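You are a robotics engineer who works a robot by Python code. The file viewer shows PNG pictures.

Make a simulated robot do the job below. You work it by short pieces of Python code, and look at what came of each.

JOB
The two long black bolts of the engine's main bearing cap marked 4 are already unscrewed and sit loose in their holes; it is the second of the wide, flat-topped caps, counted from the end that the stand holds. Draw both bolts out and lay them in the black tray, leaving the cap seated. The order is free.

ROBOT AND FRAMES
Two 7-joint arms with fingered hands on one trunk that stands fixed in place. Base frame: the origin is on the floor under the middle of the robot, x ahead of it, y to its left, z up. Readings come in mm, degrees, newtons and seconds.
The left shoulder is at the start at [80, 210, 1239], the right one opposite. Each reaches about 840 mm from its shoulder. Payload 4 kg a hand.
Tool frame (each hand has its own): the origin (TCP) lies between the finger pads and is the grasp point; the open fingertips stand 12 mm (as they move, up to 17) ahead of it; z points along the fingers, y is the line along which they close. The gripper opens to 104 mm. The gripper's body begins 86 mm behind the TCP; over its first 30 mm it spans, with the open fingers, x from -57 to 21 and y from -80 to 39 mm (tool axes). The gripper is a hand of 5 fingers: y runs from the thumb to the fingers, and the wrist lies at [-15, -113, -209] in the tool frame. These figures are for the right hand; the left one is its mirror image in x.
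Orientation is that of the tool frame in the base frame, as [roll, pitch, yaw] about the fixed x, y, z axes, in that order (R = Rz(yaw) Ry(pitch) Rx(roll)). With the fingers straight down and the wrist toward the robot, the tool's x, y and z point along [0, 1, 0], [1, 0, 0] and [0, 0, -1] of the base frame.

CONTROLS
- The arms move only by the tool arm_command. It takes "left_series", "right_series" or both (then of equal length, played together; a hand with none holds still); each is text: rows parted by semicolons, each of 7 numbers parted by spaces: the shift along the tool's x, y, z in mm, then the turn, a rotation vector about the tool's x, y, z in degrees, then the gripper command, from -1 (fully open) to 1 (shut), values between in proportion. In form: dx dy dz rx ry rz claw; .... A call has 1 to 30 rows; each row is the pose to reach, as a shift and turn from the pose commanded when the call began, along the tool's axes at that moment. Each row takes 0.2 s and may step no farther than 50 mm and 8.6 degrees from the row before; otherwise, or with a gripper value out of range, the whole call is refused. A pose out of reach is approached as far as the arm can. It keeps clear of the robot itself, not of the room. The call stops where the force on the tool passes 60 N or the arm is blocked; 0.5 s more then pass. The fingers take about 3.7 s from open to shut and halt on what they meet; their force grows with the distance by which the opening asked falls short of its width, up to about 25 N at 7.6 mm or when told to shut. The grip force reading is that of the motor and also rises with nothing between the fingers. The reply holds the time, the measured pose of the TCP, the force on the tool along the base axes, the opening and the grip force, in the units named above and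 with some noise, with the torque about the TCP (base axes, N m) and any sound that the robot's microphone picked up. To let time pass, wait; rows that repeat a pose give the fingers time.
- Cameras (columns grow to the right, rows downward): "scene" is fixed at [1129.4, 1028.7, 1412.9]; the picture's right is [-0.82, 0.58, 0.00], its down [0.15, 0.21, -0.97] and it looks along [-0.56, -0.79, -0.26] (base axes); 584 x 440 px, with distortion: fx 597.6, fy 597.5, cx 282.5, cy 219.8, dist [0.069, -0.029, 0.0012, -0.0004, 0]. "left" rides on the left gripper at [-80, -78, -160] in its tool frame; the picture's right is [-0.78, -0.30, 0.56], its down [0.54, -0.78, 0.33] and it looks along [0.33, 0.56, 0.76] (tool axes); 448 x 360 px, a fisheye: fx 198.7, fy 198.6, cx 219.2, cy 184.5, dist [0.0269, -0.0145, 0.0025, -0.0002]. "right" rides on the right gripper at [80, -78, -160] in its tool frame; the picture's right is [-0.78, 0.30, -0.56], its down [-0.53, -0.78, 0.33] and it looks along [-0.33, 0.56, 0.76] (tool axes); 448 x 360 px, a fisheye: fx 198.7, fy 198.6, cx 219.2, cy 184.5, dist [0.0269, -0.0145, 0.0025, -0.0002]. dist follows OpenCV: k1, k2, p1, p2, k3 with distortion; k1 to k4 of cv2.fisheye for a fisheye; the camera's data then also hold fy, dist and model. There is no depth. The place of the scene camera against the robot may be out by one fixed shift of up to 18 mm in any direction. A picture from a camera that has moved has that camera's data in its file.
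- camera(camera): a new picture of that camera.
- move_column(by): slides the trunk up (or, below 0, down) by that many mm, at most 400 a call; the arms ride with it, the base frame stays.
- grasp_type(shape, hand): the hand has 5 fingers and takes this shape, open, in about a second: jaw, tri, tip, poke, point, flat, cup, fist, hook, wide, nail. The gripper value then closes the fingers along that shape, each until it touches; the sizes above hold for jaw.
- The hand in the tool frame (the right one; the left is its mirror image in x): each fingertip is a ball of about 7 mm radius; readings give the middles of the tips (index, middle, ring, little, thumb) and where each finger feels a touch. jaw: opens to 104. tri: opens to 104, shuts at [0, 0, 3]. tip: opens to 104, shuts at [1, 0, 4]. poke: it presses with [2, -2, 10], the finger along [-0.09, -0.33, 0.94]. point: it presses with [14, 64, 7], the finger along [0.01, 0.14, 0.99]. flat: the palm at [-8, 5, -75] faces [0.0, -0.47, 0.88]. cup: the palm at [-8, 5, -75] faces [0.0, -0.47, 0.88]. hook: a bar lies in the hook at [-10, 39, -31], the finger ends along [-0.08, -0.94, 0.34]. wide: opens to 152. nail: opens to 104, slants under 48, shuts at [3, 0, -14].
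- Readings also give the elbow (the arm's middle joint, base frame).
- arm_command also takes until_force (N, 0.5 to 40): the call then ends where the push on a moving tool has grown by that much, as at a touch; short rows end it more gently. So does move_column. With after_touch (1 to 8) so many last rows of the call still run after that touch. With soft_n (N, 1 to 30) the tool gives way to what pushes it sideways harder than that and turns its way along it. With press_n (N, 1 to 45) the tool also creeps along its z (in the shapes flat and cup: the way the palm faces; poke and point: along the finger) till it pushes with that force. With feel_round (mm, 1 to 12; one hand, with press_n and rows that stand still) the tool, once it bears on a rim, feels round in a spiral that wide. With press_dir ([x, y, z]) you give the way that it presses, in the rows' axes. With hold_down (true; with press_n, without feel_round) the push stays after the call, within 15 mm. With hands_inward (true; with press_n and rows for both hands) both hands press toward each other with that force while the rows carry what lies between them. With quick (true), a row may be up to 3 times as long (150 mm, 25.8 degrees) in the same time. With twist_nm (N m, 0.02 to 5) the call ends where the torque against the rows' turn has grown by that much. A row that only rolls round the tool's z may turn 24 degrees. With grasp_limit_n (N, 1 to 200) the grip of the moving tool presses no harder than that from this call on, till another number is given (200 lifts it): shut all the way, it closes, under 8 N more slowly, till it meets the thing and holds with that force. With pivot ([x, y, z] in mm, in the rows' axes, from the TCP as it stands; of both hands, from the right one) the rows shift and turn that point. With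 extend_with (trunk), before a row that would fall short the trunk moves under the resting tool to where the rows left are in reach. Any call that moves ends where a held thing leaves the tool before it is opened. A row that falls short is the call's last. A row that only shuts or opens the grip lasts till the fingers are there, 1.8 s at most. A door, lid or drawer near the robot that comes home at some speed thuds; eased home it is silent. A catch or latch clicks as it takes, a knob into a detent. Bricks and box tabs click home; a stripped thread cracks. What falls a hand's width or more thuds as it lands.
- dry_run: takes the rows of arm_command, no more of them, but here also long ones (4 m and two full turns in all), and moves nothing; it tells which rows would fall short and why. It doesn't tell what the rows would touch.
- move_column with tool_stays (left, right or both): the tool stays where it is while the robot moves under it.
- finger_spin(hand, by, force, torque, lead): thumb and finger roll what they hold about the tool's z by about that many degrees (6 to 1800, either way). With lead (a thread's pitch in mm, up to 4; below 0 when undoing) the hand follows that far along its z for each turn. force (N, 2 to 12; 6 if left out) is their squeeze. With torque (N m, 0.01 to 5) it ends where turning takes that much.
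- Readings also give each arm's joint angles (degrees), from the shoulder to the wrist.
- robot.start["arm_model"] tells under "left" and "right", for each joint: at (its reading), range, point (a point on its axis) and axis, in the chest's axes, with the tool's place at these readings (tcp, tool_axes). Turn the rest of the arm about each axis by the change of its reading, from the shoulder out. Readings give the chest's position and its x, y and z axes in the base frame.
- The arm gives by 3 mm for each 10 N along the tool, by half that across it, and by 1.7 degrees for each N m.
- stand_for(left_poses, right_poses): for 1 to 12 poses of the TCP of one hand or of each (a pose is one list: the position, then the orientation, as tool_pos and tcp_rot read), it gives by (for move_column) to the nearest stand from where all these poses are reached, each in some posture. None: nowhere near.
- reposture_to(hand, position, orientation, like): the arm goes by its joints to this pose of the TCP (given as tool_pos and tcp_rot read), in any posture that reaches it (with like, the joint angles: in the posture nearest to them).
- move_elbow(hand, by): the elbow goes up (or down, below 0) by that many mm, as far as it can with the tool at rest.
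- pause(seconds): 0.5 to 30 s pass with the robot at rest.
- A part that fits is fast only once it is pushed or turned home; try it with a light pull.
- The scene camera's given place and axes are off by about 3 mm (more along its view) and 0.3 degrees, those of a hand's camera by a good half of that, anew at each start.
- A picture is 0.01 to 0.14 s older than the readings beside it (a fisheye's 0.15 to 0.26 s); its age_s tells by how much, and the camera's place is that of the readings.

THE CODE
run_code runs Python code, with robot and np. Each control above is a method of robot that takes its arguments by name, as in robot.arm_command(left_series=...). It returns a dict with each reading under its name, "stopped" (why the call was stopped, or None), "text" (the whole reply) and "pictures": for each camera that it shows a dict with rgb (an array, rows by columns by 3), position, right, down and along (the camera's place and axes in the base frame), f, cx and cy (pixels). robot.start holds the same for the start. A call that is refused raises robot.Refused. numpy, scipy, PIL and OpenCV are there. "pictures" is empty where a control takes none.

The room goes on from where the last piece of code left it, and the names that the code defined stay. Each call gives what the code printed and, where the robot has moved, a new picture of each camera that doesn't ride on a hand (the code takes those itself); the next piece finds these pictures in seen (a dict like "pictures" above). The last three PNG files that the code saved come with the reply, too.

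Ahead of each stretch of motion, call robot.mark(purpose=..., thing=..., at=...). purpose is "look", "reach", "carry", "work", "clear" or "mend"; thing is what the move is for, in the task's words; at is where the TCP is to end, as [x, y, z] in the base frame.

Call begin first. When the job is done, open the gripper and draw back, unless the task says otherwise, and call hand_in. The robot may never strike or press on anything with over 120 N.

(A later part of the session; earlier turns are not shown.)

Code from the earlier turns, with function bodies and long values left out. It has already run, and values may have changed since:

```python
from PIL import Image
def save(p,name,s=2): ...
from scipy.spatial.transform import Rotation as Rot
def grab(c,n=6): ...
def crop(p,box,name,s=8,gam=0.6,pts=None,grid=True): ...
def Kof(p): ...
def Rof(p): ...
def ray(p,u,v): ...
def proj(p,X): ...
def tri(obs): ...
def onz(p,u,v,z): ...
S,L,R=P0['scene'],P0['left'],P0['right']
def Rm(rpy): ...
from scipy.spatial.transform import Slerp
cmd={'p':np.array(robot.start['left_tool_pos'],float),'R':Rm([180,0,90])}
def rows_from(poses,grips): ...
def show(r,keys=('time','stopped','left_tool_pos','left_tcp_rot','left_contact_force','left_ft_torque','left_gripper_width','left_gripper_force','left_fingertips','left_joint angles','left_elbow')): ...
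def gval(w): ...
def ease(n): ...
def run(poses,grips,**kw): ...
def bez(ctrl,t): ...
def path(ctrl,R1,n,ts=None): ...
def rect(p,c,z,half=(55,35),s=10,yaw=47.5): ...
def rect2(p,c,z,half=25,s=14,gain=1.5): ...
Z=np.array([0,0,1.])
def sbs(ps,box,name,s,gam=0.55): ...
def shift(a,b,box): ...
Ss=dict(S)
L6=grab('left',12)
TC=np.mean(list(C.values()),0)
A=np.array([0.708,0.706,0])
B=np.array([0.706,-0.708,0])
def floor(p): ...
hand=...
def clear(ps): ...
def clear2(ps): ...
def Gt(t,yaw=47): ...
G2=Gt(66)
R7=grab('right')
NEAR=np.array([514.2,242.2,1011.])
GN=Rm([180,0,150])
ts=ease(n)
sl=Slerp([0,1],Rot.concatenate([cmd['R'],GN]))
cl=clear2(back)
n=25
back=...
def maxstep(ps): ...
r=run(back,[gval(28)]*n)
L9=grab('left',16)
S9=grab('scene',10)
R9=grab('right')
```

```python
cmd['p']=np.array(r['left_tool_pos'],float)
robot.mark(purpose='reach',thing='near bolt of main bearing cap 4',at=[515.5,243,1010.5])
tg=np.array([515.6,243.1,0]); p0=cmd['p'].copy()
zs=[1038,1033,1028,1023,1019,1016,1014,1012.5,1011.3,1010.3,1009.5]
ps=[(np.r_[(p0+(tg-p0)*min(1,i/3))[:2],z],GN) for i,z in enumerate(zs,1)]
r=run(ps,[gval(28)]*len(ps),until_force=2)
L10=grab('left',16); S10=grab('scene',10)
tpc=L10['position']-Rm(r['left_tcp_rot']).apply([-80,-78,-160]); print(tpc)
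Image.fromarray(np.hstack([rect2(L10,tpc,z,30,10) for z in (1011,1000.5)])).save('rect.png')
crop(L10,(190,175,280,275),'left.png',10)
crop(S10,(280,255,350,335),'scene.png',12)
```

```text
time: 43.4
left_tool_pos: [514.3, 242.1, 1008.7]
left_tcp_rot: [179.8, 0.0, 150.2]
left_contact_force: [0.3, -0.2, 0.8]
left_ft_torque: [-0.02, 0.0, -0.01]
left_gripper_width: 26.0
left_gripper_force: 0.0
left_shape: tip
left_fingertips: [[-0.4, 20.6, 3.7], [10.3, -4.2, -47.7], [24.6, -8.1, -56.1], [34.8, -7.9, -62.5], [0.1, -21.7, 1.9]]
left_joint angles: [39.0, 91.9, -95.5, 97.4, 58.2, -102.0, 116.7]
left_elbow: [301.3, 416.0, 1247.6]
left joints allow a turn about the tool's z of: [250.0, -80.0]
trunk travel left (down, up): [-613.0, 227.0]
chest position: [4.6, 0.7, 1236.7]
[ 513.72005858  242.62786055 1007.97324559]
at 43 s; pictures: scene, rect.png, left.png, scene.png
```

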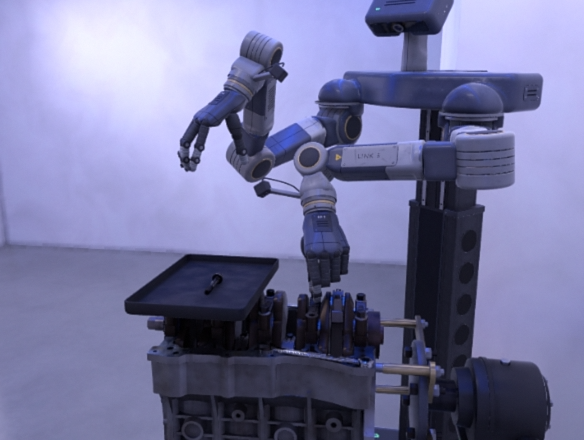

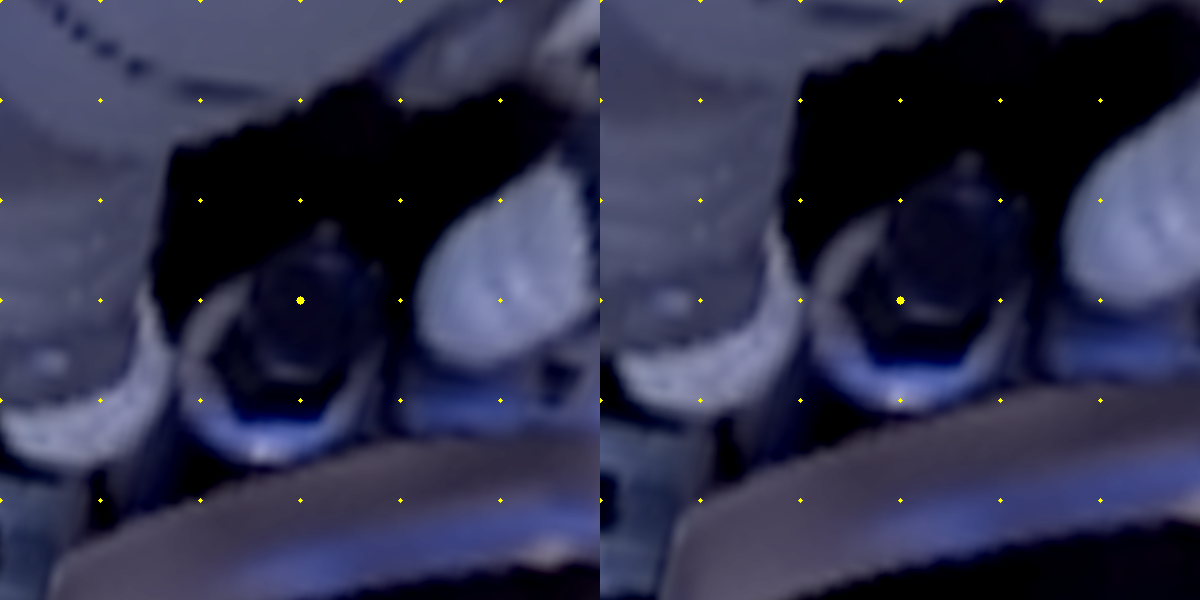

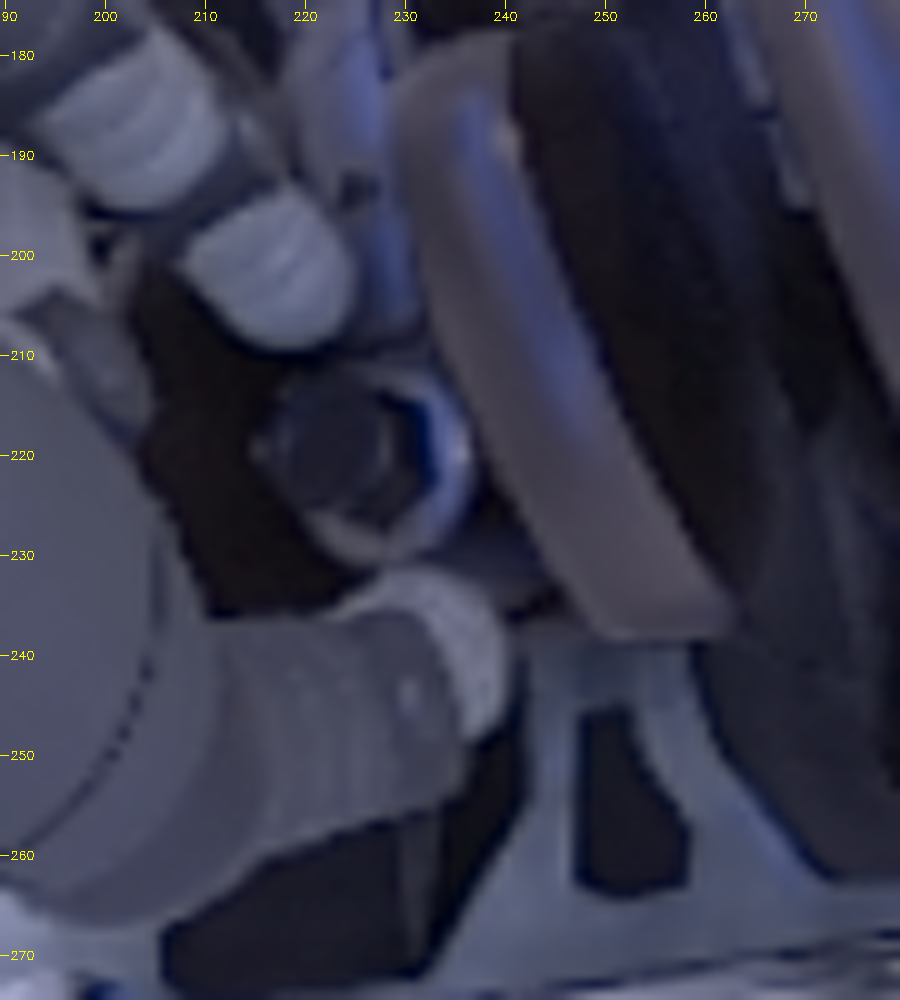

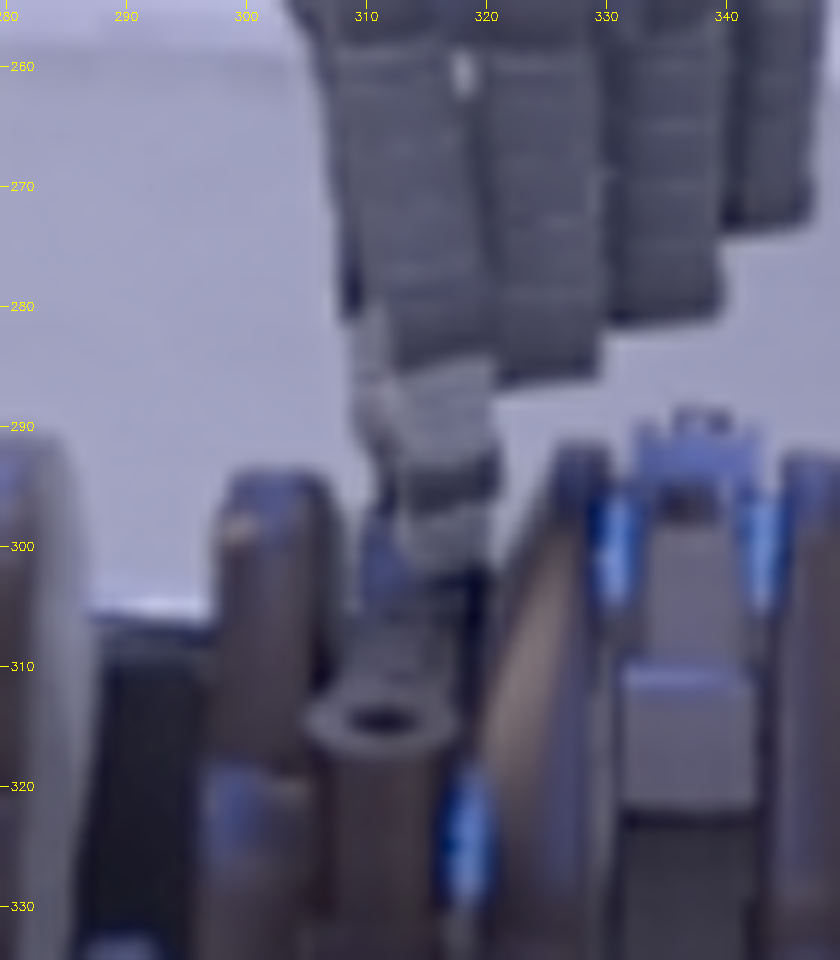

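```python
robot.mark(purpose='reach',thing='near bolt of main bearing cap 4',at=[514.5,242.5,1009])
r=run([(cmd['p'],cmd['R'])]*2,[1]*2,grasp_limit_n=16)
L11=grab('left')
crop(L11,(190,175,280,275),'left.png',10)
```

```text
time: 45.1
left_tool_pos: [514.4, 241.7, 1008.3]
left_tcp_rot: [179.7, 0.1, 150.2]
left_contact_force: [2.1, 1.5, 2.5]
left_mean force: [0.27, 0.73, 1.54]
left_ft_torque: [0.05, -0.06, 0.0]
left_gripper_width: 7.5
left_gripper_force: 16.0
left_shape: tip
left_fingertips: [[-2.2, 9.8, 3.6], [8.9, -2.9, -53.6], [24.2, -7.7, -61.7], [36.1, -8.8, -68.0], [4.2, -11.9, 2.4]]
left_touch: [[-0.8, 6.9, 5.5], -, -, -, [2.3, -7.1, 2.6]]
left_joint angles: [38.8, 91.9, -95.6, 97.4, 58.0, -102.0, 116.9]
left_elbow: [297.5, 415.0, 1250.2]
left joints allow a turn about the tool's z of: [250.0, -80.0]
trunk travel left (down, up): [-613.0, 227.0]
chest position: [4.7, 0.7, 1236.7]
at 45 s; pictures: scene, left.png
```

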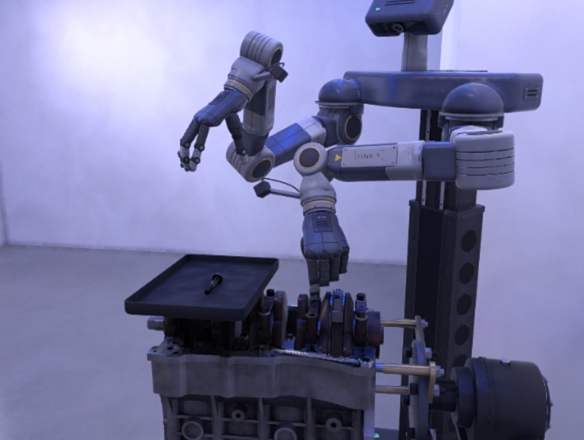

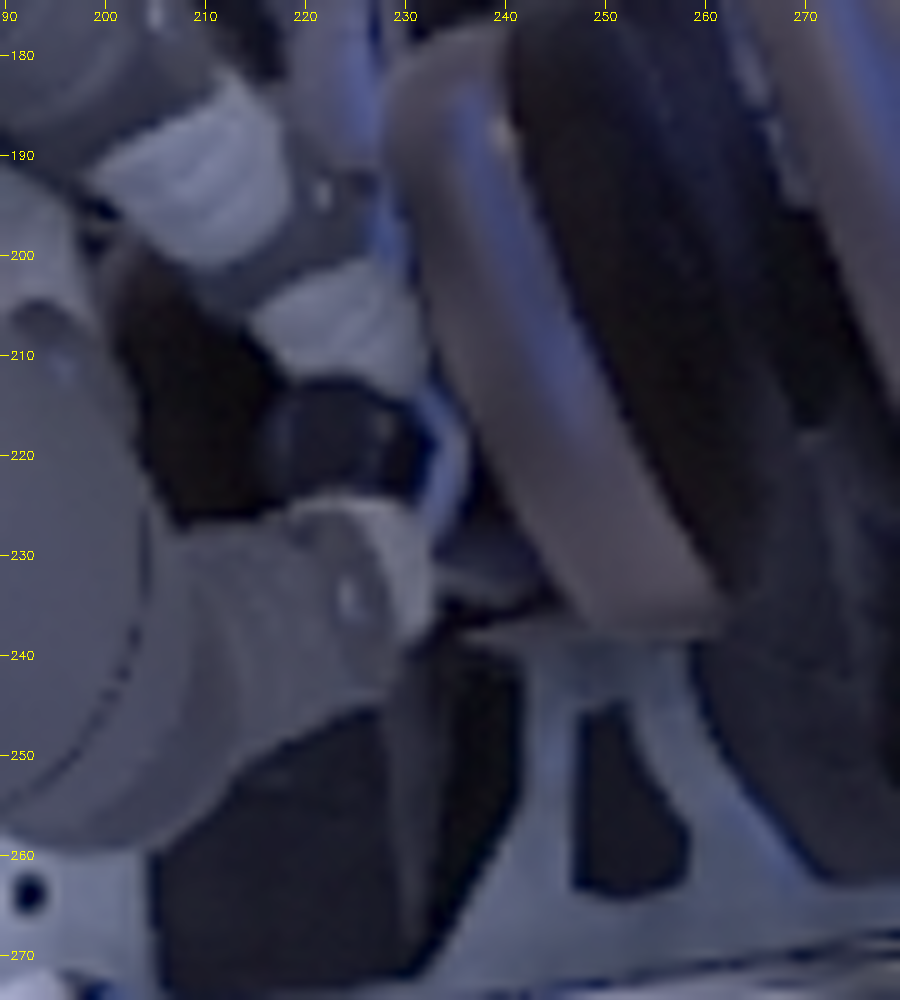

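```python
robot.mark(purpose='work',thing='near bolt of main bearing cap 4',at=[514.5,242.5,1100])
n=25
rows='; '.join('0 %.2f 0 0 0 %.1f 1'%(min(1,i/2)*0.5,10*(1-np.cos(2*np.pi*i/10))) for i in range(1,n+1))
r=robot.arm_command(left_series=rows,press_n=5,press_dir=[0,0,-1],pivot=[0.3,0,0]); show(r)
L12=grab('left'); S12=grab('scene')
crop(L12,(190,175,290,275),'left.png',9)
crop(S12,(275,215,355,355),'scene.png',8)
print('cap',shift(S,S12,(303,325,320,350)))
```

```text
time: 50.6
left_tool_pos: [514.3, 242.0, 1049.7]
left_tcp_rot: [-180.0, -0.1, 130.2]
left_contact_force: [0.5, 0.0, -1.3]
left_ft_torque: [0.05, -0.05, 0.0]
left_gripper_width: 6.1
left_gripper_force: 15.4
left_shape: tip
left_fingertips: [[-0.9, 10.9, 4.0], [8.1, -2.3, -58.2], [25.4, -4.9, -65.5], [37.0, -6.2, -69.9], [-1.3, -12.1, 2.8]]
left_touch: [[-1.0, 7.4, 4.7], -, -, -, [-0.8, -7.1, 2.9]]
left_joint angles: [46.8, 92.8, -87.4, 104.4, 56.4, -96.3, 95.1]
left_elbow: [268.9, 442.1, 1254.5]
left joints allow a turn about the tool's z of: [230.0, -110.0]
trunk travel left (down, up): [-613.0, 227.0]
chest position: [4.7, 0.8, 1236.7]
cap (0.623, array([-0.24,  0.77], dtype=float32))
at 51 s; pictures: scene, left.png, scene.png
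```

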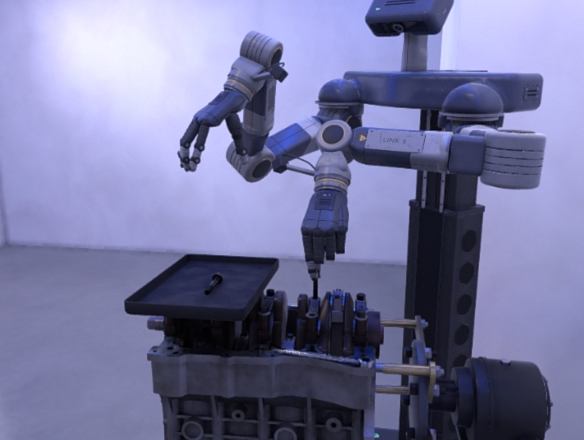

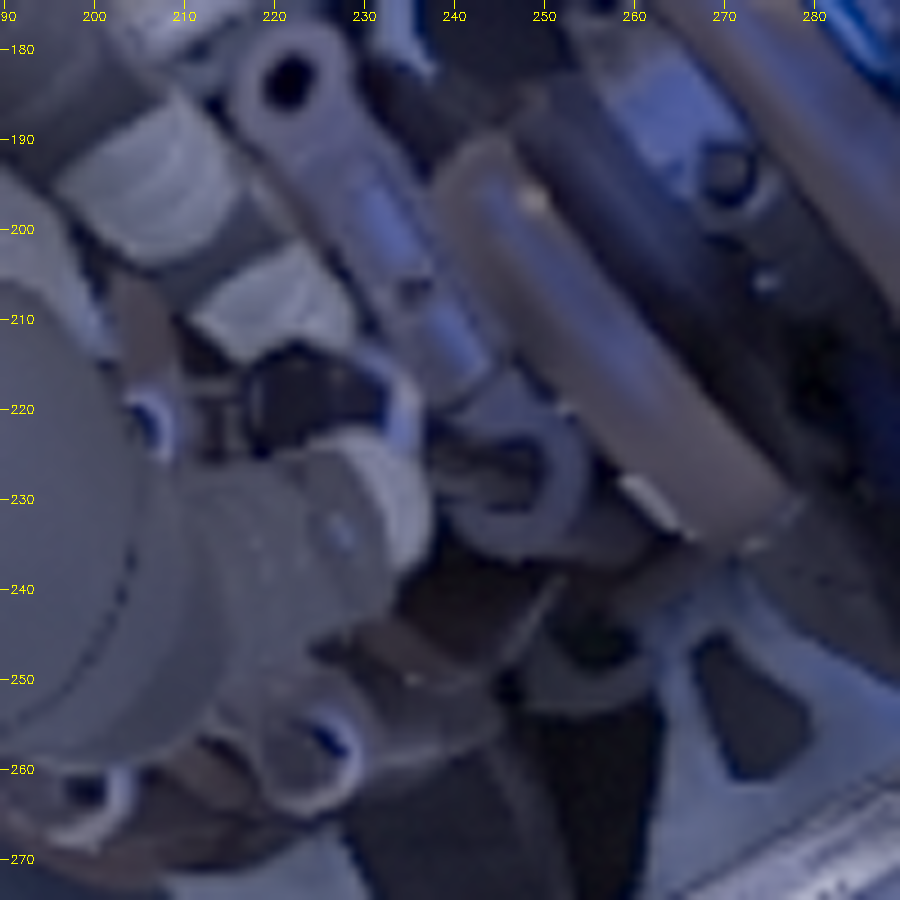

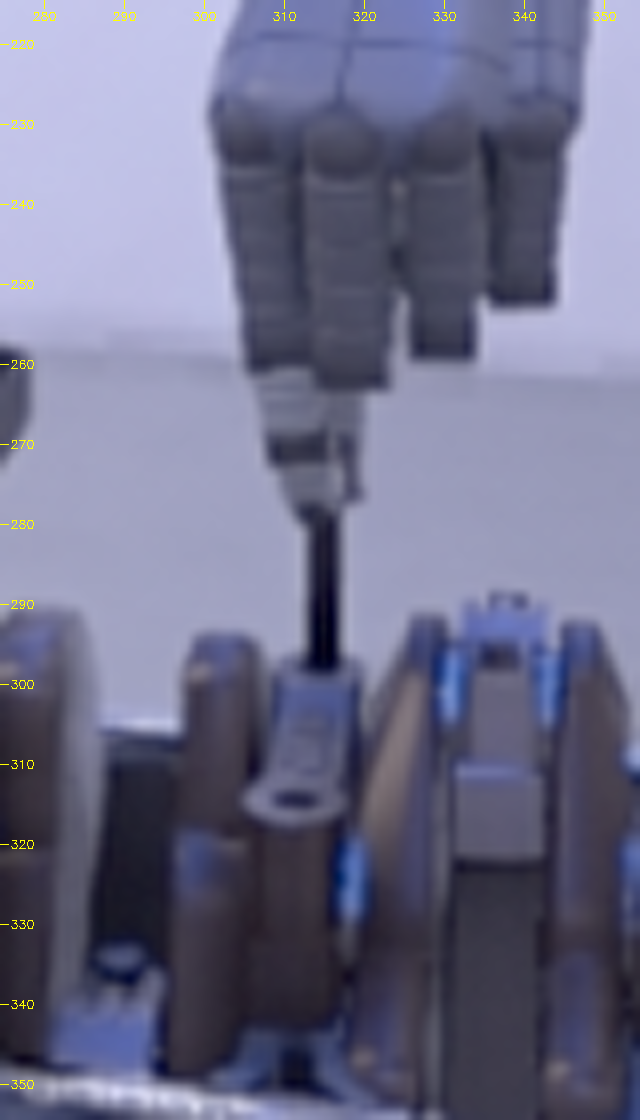

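```python
robot.mark(purpose='work',thing='near bolt of main bearing cap 4',at=[514.5,242,1095])
n=14
rows='; '.join('0 0 %.1f 0 0 %.1f 1'%(-1.0*i,-7*(1-np.cos(2*np.pi*i/14))) for i in range(1,n+1))
r=robot.arm_command(left_series=rows,press_n=5,press_dir=[0,0,-1],pivot=[-0.8,0,0]); show(r)
L13=grab('left'); S13=grab('scene'); R13=grab('right')
crop(L13,(190,160,310,280),'left.png',8)
crop(S13,(275,215,355,355),'scene.png',8)
for x in (onz(R9,112,131,1032),onz(R9,117,164,1033)): print(x,(x-TC)@A,(x-TC)@B)
```

```text
time: 53.9
left_tool_pos: [513.6, 242.2, 1091.1]
left_tcp_rot: [-179.8, 0.3, 130.5]
left_contact_force: [0.6, -0.2, -1.3]
left_ft_torque: [0.0, 0.0, 0.01]
left_gripper_width: 6.7
left_gripper_force: 16.0
left_shape: tip
left_fingertips: [[-1.2, 9.1, 3.4], [8.1, -2.3, -58.2], [25.4, -4.9, -65.5], [37.0, -6.2, -69.9], [0.4, -13.0, 3.2]]
left_touch: [[-0.8, 6.2, 6.0], -, -, -, [0.2, -8.0, 2.9]]
left_joint angles: [46.9, 95.5, -80.4, 103.2, 60.3, -100.8, 91.5]
left_elbow: [269.6, 443.0, 1262.8]
left joints allow a turn about the tool's z of: [200.0, -60.0]
trunk travel left (down, up): [-613.0, 227.0]
chest position: [4.5, 0.9, 1236.7]
[ 694.4  182.2 1032. ] 45.20040000000001 -8.72469999999998
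[ 642.4  133.1 1033. ] -26.280199999999983 -10.673899999999982
at 54 s; pictures: scene, left.png, scene.png
```

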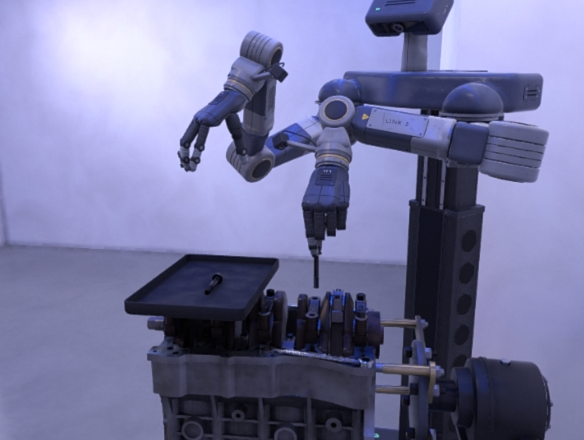

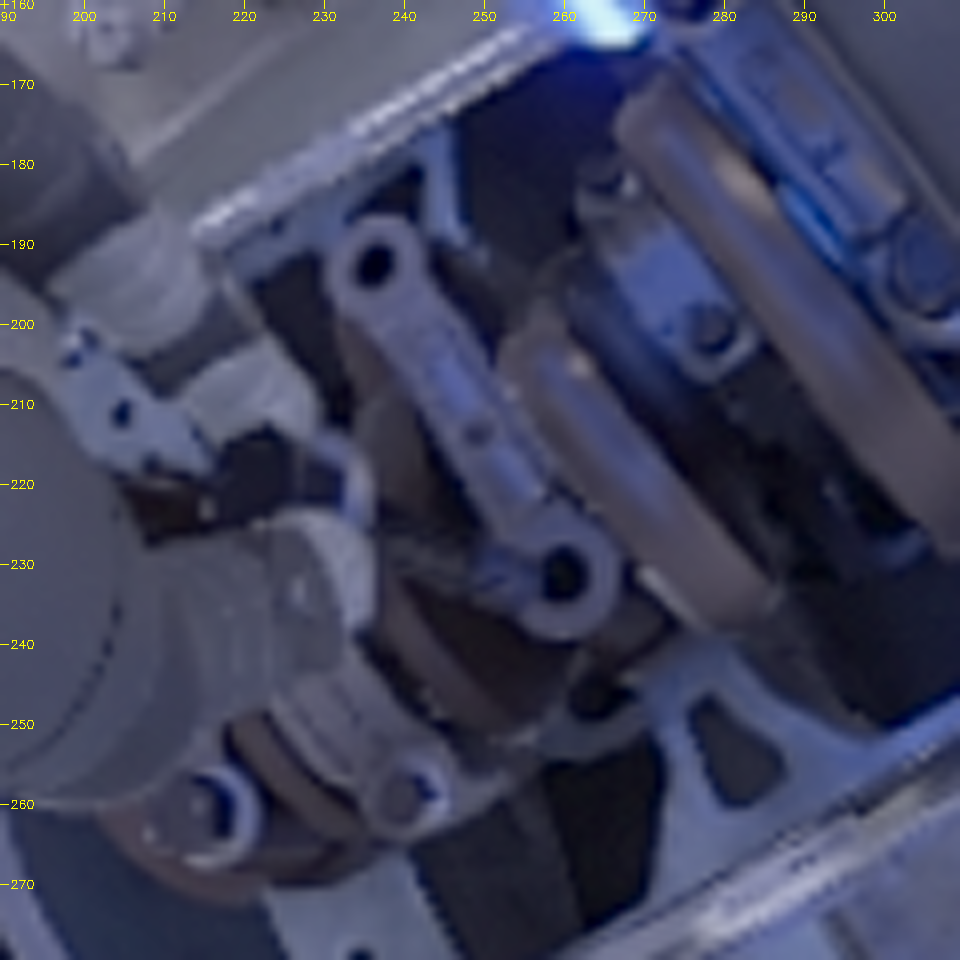

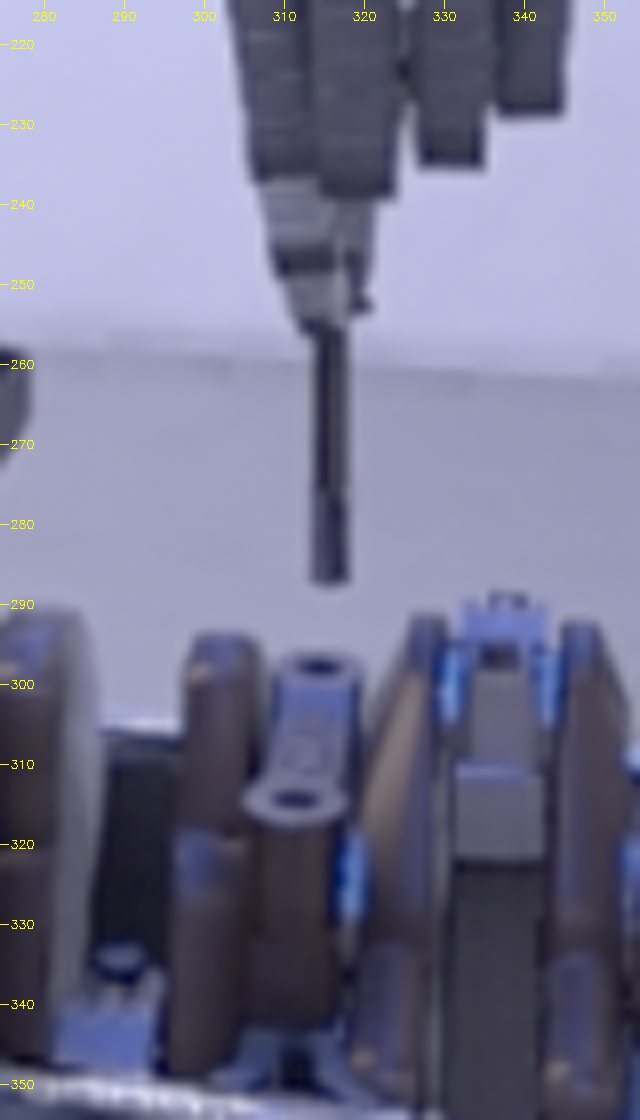

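```python
cmd['p']=np.array(r['left_tool_pos'],float); cmd['R']=Rm([-180,0.1,130.2])
Q2=TC+28*A-37*B; Q2[2]=floor(Q2)
T2b=Q2+Z*10-G2.apply([-0.5,-1,73])
T3b=Q2-71*A; T3b[2]=floor(T3b)+14
n=22
carry=path([cmd['p']+[15,20,75],[650,250,1150],T2b+[15,15,30],T2b],G2,n)
print(maxstep(carry),T2b,T3b); print(clear2(carry+[(T3b,G2)]))
for p,Rr in carry+[(T3b,G2)]:
    print(p.round(),[(round((x-TC)@A),round((x-TC)@B),round(x[2]-q-floor(x))) for x,q in [(p+Rr.apply(c),q) for c,q in [([0,0,73],4)]+[hand[i] for i in (2,7,8)]]])
print(robot.dry_run(left_series=rows_from(carry+[(T3b,G2)],[1]*(n+1)))['text'])
```

```text
(np.float64(16.76467151763382), np.float64(7.284460642403882)) [ 617.64038577  140.75762162 1069.43986007] [ 611.984      139.938     1038.6067182]
[(61, 6, 6), (59, 6, 6), (56, 6, 6), (51, 6, 6), (45, 6, 6), (39, 6, 6), (32, 6, 6), (25, 6, 6), (20, 6, 6), (19, 6, 6), (23, 6, 6), (32, 6, 6), (38, 7, 9), (50, 6, 9), (45, 6, 9), (45, 5, 9), (46, 5, 9), (50, 5, 9), (54, 5, 9), (58, 5, 9), (61, 5, 9), (62, 5, 9), (84, 5, 9)]
[ 514.  243. 1093.] [(-40, -179, -11), (-16, -165, 132), (-125, -106, 207), (-85, -183, 119)]
[ 515.  244. 1097.] [(-37, -180, -7), (-16, -163, 136), (-127, -105, 209), (-84, -183, 123)]
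[ 518.  245. 1104.] [(-32, -181, 0), (-16, -160, 143), (-130, -104, 213), (-83, -182, 128)]
[ 522.  247. 1112.] [(-26, -181, 7), (-15, -155, 151), (-134, -102, 216), (-80, -180, 135)]
[ 529.  249. 1120.] [(-17, -180, 16), (-14, -147, 159), (-138, -99, 217), (-77, -177, 141)]
[ 538.  249. 1128.] [(-6, -176, 24), (-12, -137, 166), (-141, -95, 217), (-72, -171, 146)]
[ 550.  249. 1134.] [(7, -169, 30), (-11, -123, 171), (-145, -89, 213), (-67, -163, 150)]
[ 564.  246. 1138.] [(19, -160, 35), (-11, -107, 173), (-149, -82, 206), (-62, -153, 150)]
[ 578.  240. 1139.] [(31, -147, 38), (-12, -90, 171), (-154, -75, 195), (-58, -141, 148)]
[ 592.  232. 1137.] [(41, -133, 39), (-17, -72, 166), (-161, -68, 180), (-56, -128, 143)]
[ 605.  222. 1133.] [(48, -118, 37), (-24, -54, 157), (-168, -63, 162), (-57, -115, 135)]
[ 615.  210. 1126.] [(52, -102, 35), (-34, -38, 146), (-176, -61, 143), (-60, -103, 126)]
[ 621.  197. 1118.] [(52, -88, 31), (-46, -25, 134), (-186, -60, 122), (-65, -93, 115)]
[ 625.  184. 1110.] [(50, -74, 26), (-60, -14, 120), (-195, -63, 103), (-72, -85, 104)]
[ 626.  172. 1101.] [(47, -63, 22), (-74, -7, 107), (-203, -67, 84), (-79, -79, 94)]
[ 626.  162. 1093.] [(42, -54, 18), (-86, -3, 94), (-210, -73, 67), (-86, -75, 84)]
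[ 624.  154. 1086.] [(38, -47, 14), (-98, -1, 83), (-215, -81, 53), (-93, -74, 76)]
[ 622.  148. 1080.] [(34, -42, 11), (-106, -2, 73), (-218, -88, 42), (-97, -74, 69)]
[ 620.  144. 1075.] [(31, -39, 9), (-113, -3, 66), (-219, -95, 33), (-101, -74, 63)]
[ 619.  142. 1072.] [(29, -37, 8), (-117, -4, 60), (-220, -100, 27), (-103, -75, 60)]
[ 618.  141. 1070.] [(29, -36, 7), (-119, -5, 57), (-220, -104, 24), (-104, -76, 58)]
[ 618.  141. 1069.] [(28, -36, 6), (-120, -6, 56), (-220, -105, 23), (-104, -76, 57)]
[ 612.  140. 1039.] [(24, -39, -24), (-125, -9, 25), (-224, -108, -8), (-109, -80, 26)]
every row is in reach
left fingertips at the last pose, as now bent (base frame): [[621.0, 136.0, 1036.0], [576.0, 105.0, 1069.0], [575.0, 107.0, 1088.0], [574.0, 108.0, 1101.0], [604.0, 151.0, 1037.0]]
at 54 s; pictures: scene
```

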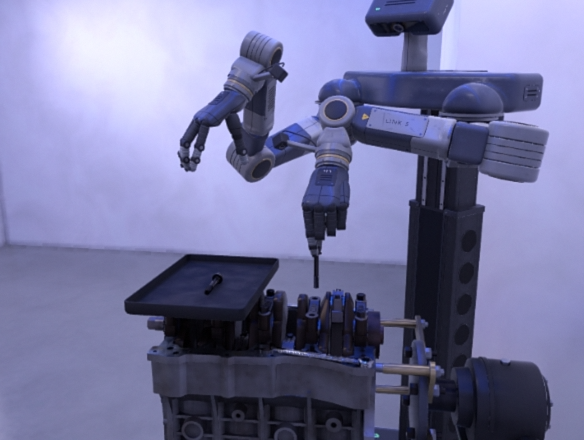

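```python
carry=path([cmd['p']+[20,35,70],[668,278,1150],T2b+[22,22,55],T2b],G2,n)
cl=min(clear2(carry)); tips_=[p+Rr.apply([0,0,73]) for p,Rr in carry]
rimc=min(t[2]-4-floor(t) for t in tips_ if -110<(t-TC)@B<-75); print(cl,rimc,maxstep(carry))
assert cl[0]>=25 and rimc>32
assert 'every row is in reach' in robot.dry_run(left_series=rows_from(carry,[1]*n))['text']
robot.mark(purpose='carry',thing='near bolt to the black tray',at=[float(x) for x in T3b.round()])
r=run(carry,[1]*n)
if not r['stopped'] and r['left_gripper_force']>10:
    r=run(path([T3b],G2,9,ts=np.arange(1,10)/9),[1]*9,until_force=3,grasp_limit_n=3)
S14=grab('scene'); R14=grab('right')
crop(S14,(115,200,295,335),'scene.png',6)
crop(R14,(0,50,220,270),'right.png',4)
print(shift(S,S14,(120,290,150,320)),shift(S,S14,(225,300,255,325)))
```

```text
(24, 6, 6) 35.30390751546747 (np.float64(17.08335415801484), np.float64(7.284460642403882))
Traceback (most recent call last):
  File "code35", line 5, in <module>
    assert cl[0]>=25 and rimc>32
           ^^^^^^^^^^^^^^^^^^^^^
AssertionError
at 54 s; pictures: none, as the robot has not moved
```

```python
assert 'every row is in reach' in robot.dry_run(left_series=rows_from(carry,[1]*n))['text']
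robot.mark(purpose='carry',thing='near bolt to the black tray',at=[float(x) for x in T3b.round()])
r=run(carry,[1]*n)
if not r['stopped'] and r['left_gripper_force']>10:
    r=run(path([T3b],G2,9,ts=np.arange(1,10)/9),[1]*9,until_force=3,grasp_limit_n=3)
S14=grab('scene'); R14=grab('right')
crop(S14,(115,200,295,335),'scene.png',6)
crop(R14,(0,50,220,270),'right.png',4)
print(shift(S,S14,(120,290,150,320)),shift(S,S14,(225,300,255,325)))
```

```text
time: 58.6
left_tool_pos: [618.0, 140.3, 1070.0]
left_tcp_rot: [180.0, -66.1, 47.0]
left_contact_force: [-0.6, 0.0, -1.0]
left_ft_torque: [0.03, 0.02, -0.01]
left_gripper_width: 6.8
left_gripper_force: 15.9
left_shape: tip
left_fingertips: [[-4.5, 9.6, 5.3], [8.9, -2.4, -57.8], [25.4, -4.9, -65.5], [37.0, -6.2, -69.9], [-4.5, -13.1, 2.7]]
left_touch: [[-4.1, 6.0, 4.9], -, -, -, [-4.6, -7.8, 4.3]]
left_joint angles: [23.7, 100.3, -114.0, 99.8, 20.1, -73.2, 36.5]
left_elbow: [343.3, 346.2, 1300.2]
left joints allow a turn about the tool's z of: [30.0, -180.0]
trunk travel left (down, up): [-613.0, 227.0]
chest position: [4.6, 0.7, 1238.2]
time: 60.8
left_tool_pos: [612.1, 140.2, 1038.5]
left_tcp_rot: [180.0, -66.1, 47.0]
left_contact_force: [0.0, 0.7, 0.5]
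left_ft_torque: [0.03, -0.01, -0.01]
left_gripper_width: 6.9
left_gripper_force: 3.0
left_shape: tip
left_fingertips: [[-1.2, 11.0, 4.5], [7.7, -2.8, -54.2], [25.1, -6.4, -60.5], [36.8, -6.7, -66.8], [-1.5, -13.8, 3.2]]
left_touch: [[0.7, 6.5, 4.7], -, -, -, [-1.1, -7.9, 4.2]]
left_joint angles: [23.1, 95.9, -116.8, 99.4, 15.2, -74.6, 39.2]
left_elbow: [347.6, 342.3, 1274.4]
left joints allow a turn about the tool's z of: [70.0, -170.0]
trunk travel left (down, up): [-613.0, 227.0]
chest position: [4.5, 0.7, 1238.2]
(0.889, array([-0.27, -0.31], dtype=float32)) (0.962, array([-0.21, -0.04], dtype=float32))
at 61 s; pictures: scene, scene.png, right.png
```

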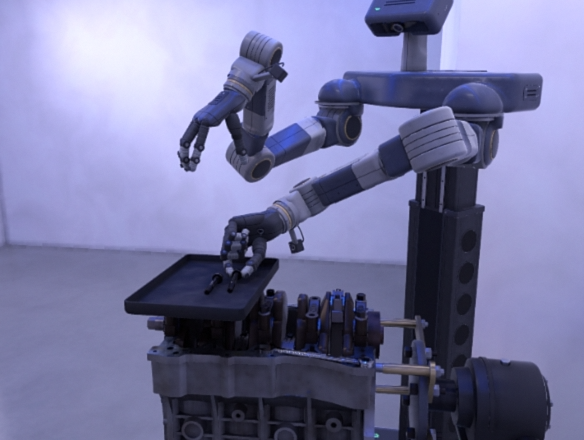

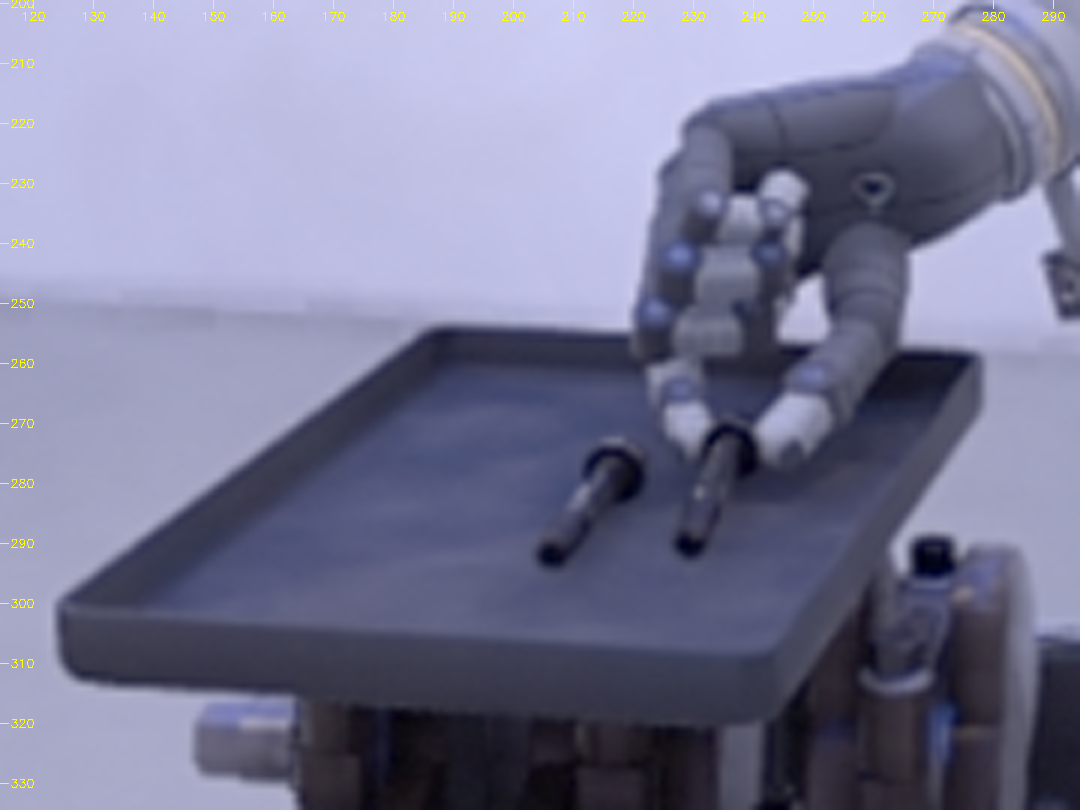

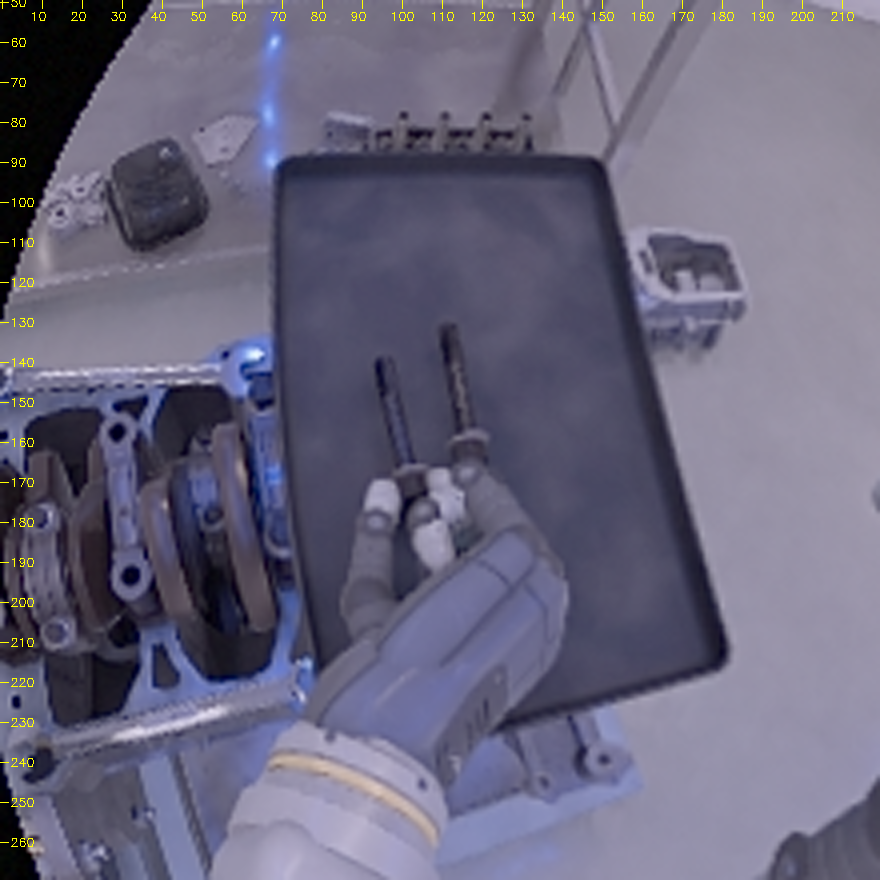

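```python
END=np.array([530,310,1170.]); n=16
away=path([cmd['p']+[5,30,70],[590,270,1150],END],Gt(20,75),n)
print(maxstep(away),min(clear2(away))); assert min(clear2(away))[0]>20 and maxstep(away)[1]<8.5
assert 'every row is in reach' in robot.dry_run(left_series=rows_from(away,[1]*n))['text']
robot.mark(purpose='clear',thing='near bolt in the black tray',at=[float(x) for x in END])
r=run([(cmd['p'],cmd['R'])],[gval(26)])
r=run(away,[gval(26)]*4+[-1]*(n-4),grasp_limit_n=200)
S15=grab('scene',12); R15=grab('right',10); L15=grab('left',10)
def sbs(ps,box,name,s,gam=0.55):
    ims=[]
    for p in ps:
        crop(p,box,name,s,gam=gam); ims.append(np.array(Image.open(name)))
    Image.fromarray(np.hstack(ims)).save(name)
sbs([S,S15],(290,280,335,355),'scene.png',13)
sbs([R,R15],(0,70,200,260),'right.png',4)
crop(L15,(0,0,448,360),'left.png',3,grid=False)
print('cap',shift(S,S15,(303,318,320,350)),'tray',shift(S,S15,(120,290,150,320)),shift(S,S15,(225,300,255,325)))
```

```text
(np.float64(24.759722315422437), np.float64(5.214120063331465)) (59, 6, 6)
time: 62.3
left_tool_pos: [612.1, 140.2, 1038.5]
left_tcp_rot: [180.0, -66.1, 47.0]
left_contact_force: [-0.4, -0.4, -0.3]
left_mean force: [-0.08, 0.01, -0.09]
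left_ft_torque: [-0.01, 0.01, 0.01]
left_gripper_width: 26.7
left_gripper_force: 0.1
left_shape: tip
left_fingertips: [[-0.4, 21.4, 4.2], [8.2, -3.9, -47.0], [24.6, -5.4, -58.0], [37.3, -7.7, -62.8], [0.3, -22.6, 2.1]]
left_joint angles: [23.1, 95.8, -116.8, 99.4, 15.3, -74.6, 39.2]
left_elbow: [347.6, 342.3, 1274.4]
left joints allow a turn about the tool's z of: [70.0, -170.0]
trunk travel left (down, up): [-613.0, 227.0]
chest position: [4.4, 0.7, 1238.2]
time: 66.0
left_tool_pos: [529.5, 308.1, 1169.5]
left_tcp_rot: [-179.9, -19.8, 75.1]
left_contact_force: [-0.2, -0.6, -0.8]
left_ft_torque: [0.0, 0.01, 0.0]
left_gripper_width: 98.1
left_gripper_force: 0.0
left_shape: tip
left_fingertips: [[-0.4, 58.1, 1.3], [8.2, -3.9, -47.0], [24.5, -7.1, -55.2], [35.8, -8.1, -62.6], [0.9, -58.8, 2.1]]
left_joint angles: [62.8, 99.5, -68.8, 99.6, 72.7, -81.0, 16.5]
left_elbow: [200.0, 482.0, 1279.5]
left joints allow a turn about the tool's z of: [100.0, 0.0]
trunk travel left (down, up): [-613.0, 227.0]
chest position: [3.5, 2.1, 1239.8]
cap (0.866, array([-0.47,  0.03], dtype=float32)) tray (0.871, array([-0.29, -0.24], dtype=float32)) (0.962, array([-0.24, -0.03], dtype=float32))
at 82 s; pictures: scene, scene.png, right.png, left.png
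```

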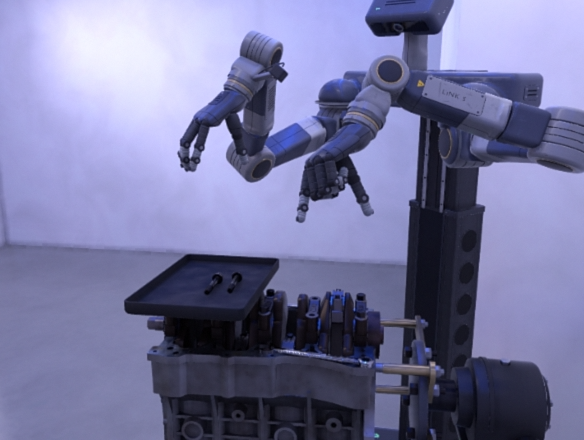

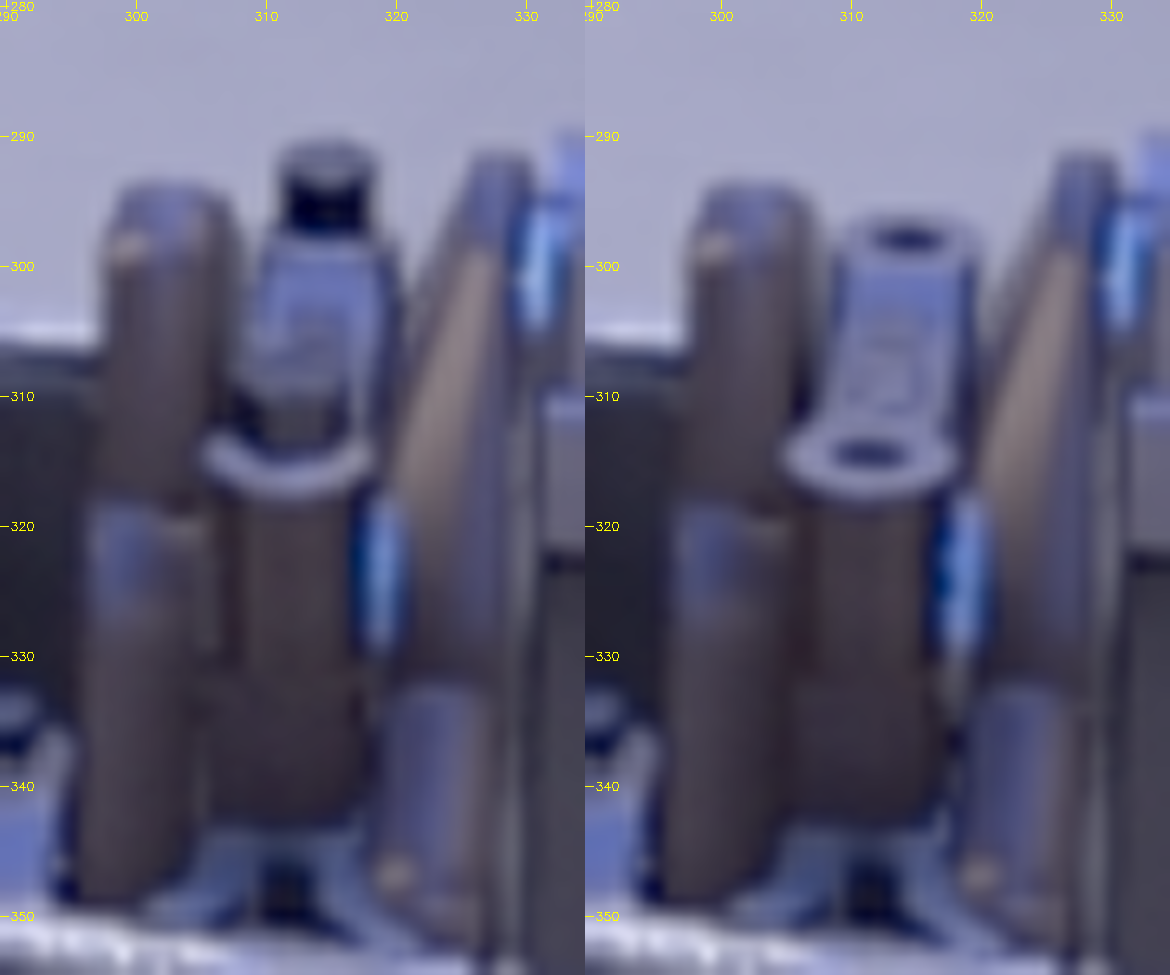

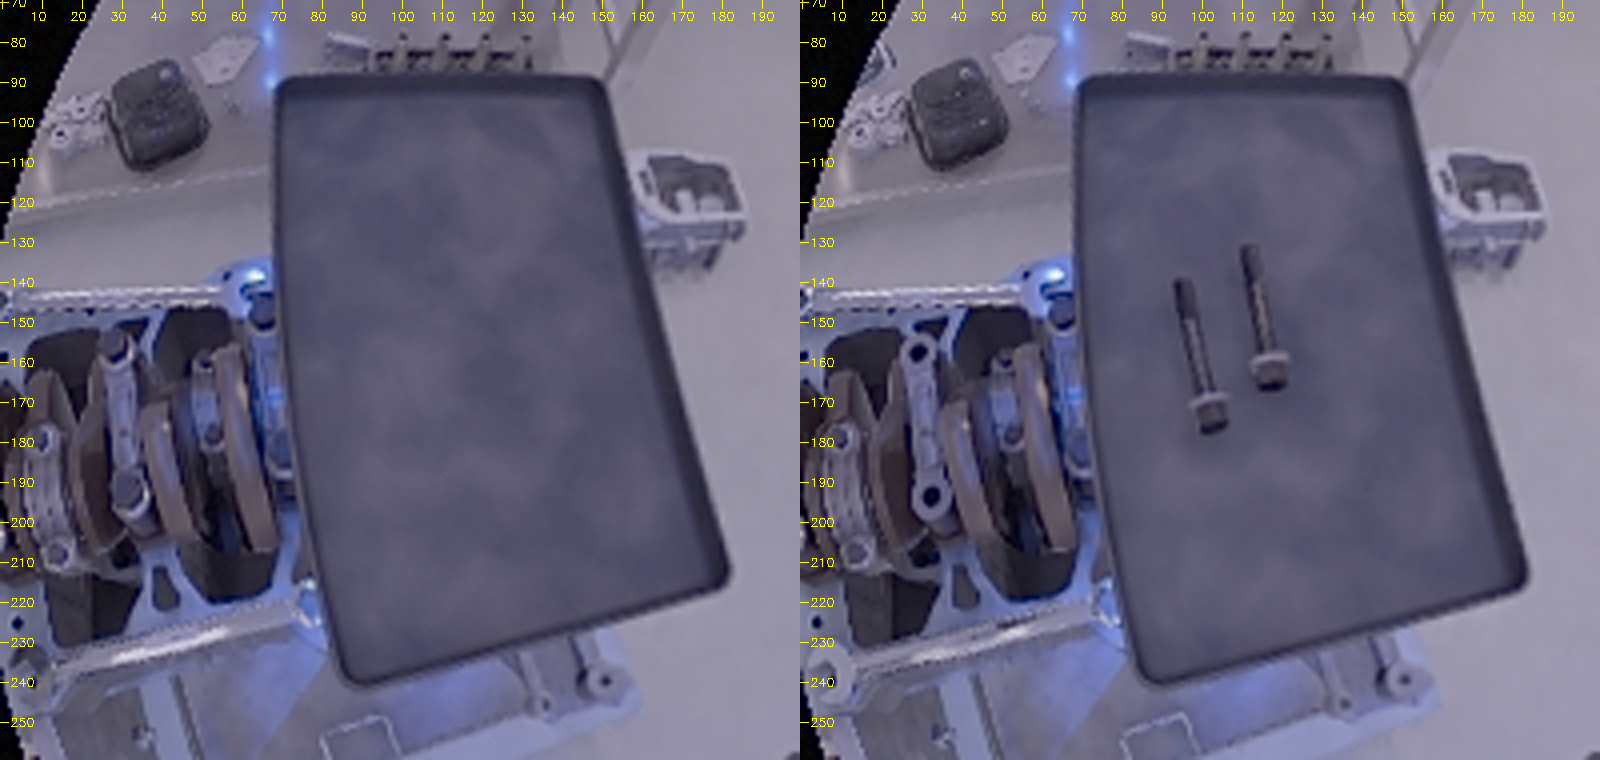

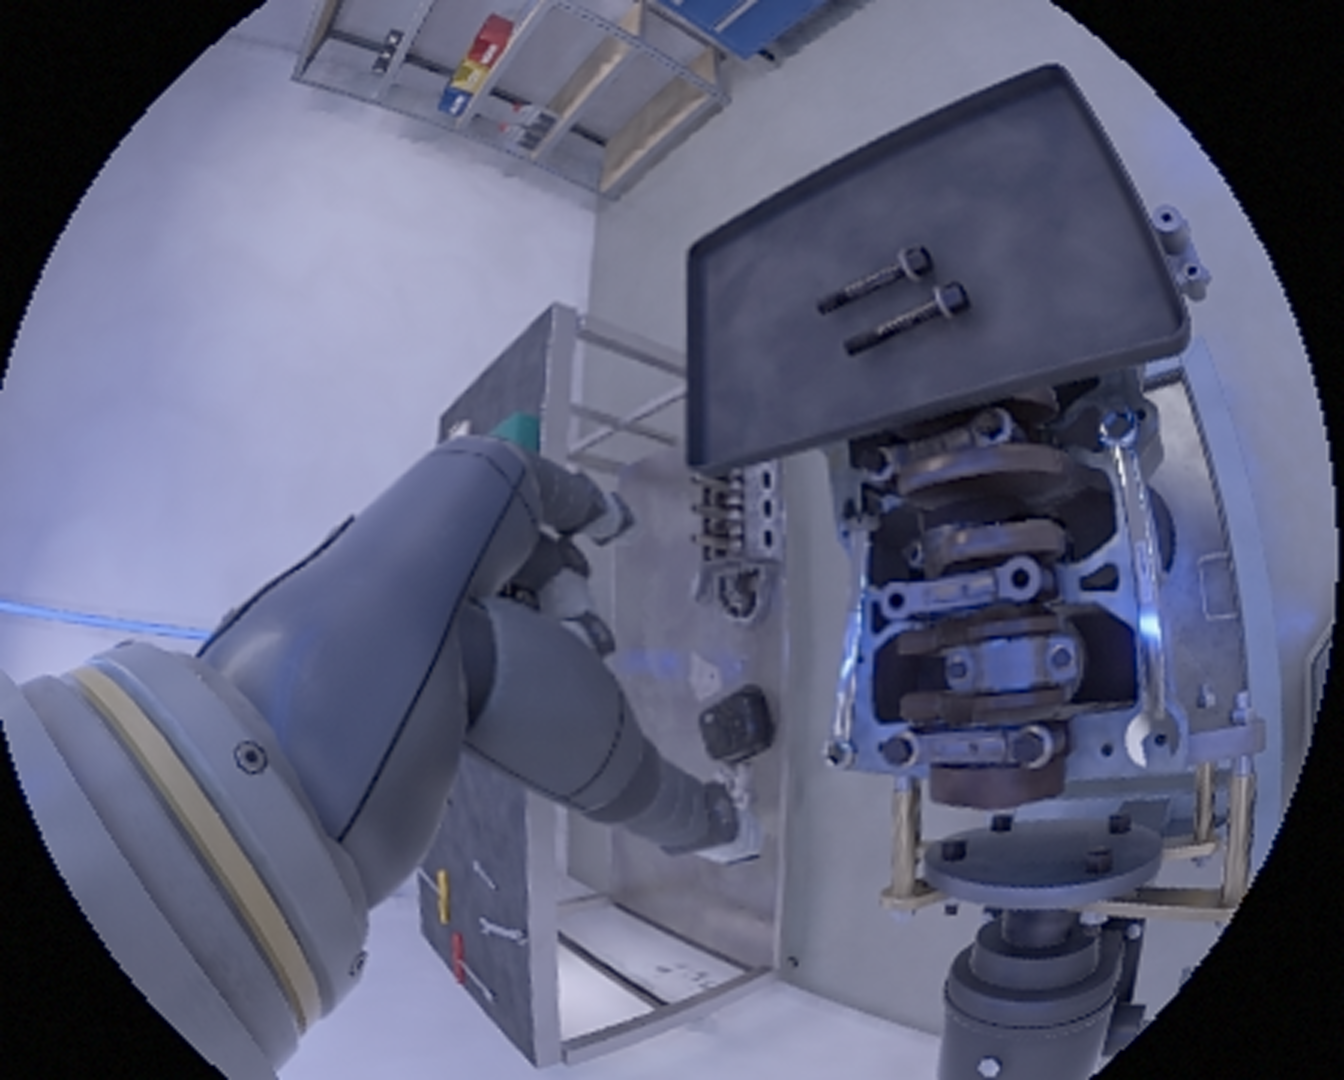

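```python
for i in range(3):
    Sx=grab('scene',4); Lx=grab('left',4)
    print('bolts',shift(L15,Lx,(265,75,330,125)),'tray',shift(S15,Sx,(120,290,150,320)),shift(S15,Sx,(255,250,285,275)),'cap',shift(L15,Lx,(290,180,352,210)))
Image.fromarray(np.vstack([rect(p,[538.5,269.3],1000,half=(55,22)) for p in (L6,L13,Lx)])).save('rect.png')
```

```text
bolts (0.999, array([-0.02,  0.  ], dtype=float32)) tray (1.0, array([-0.01,  0.  ], dtype=float32)) (1.0, array([-0.  , -0.01], dtype=float32)) cap (0.999, array([-0.,  0.], dtype=float32))
bolts (0.999, array([ 0.  , -0.01], dtype=float32)) tray (1.0, array([0., 0.], dtype=float32)) (1.0, array([-0.01, -0.  ], dtype=float32)) cap (1.0, array([ 0., -0.], dtype=float32))
bolts (0.999, array([-0.02,  0.  ], dtype=float32)) tray (1.0, array([ 0., -0.], dtype=float32)) (1.0, array([-0.01, -0.  ], dtype=float32)) cap (1.0, array([0., 0.], dtype=float32))
at 95 s; pictures: rect.png
```

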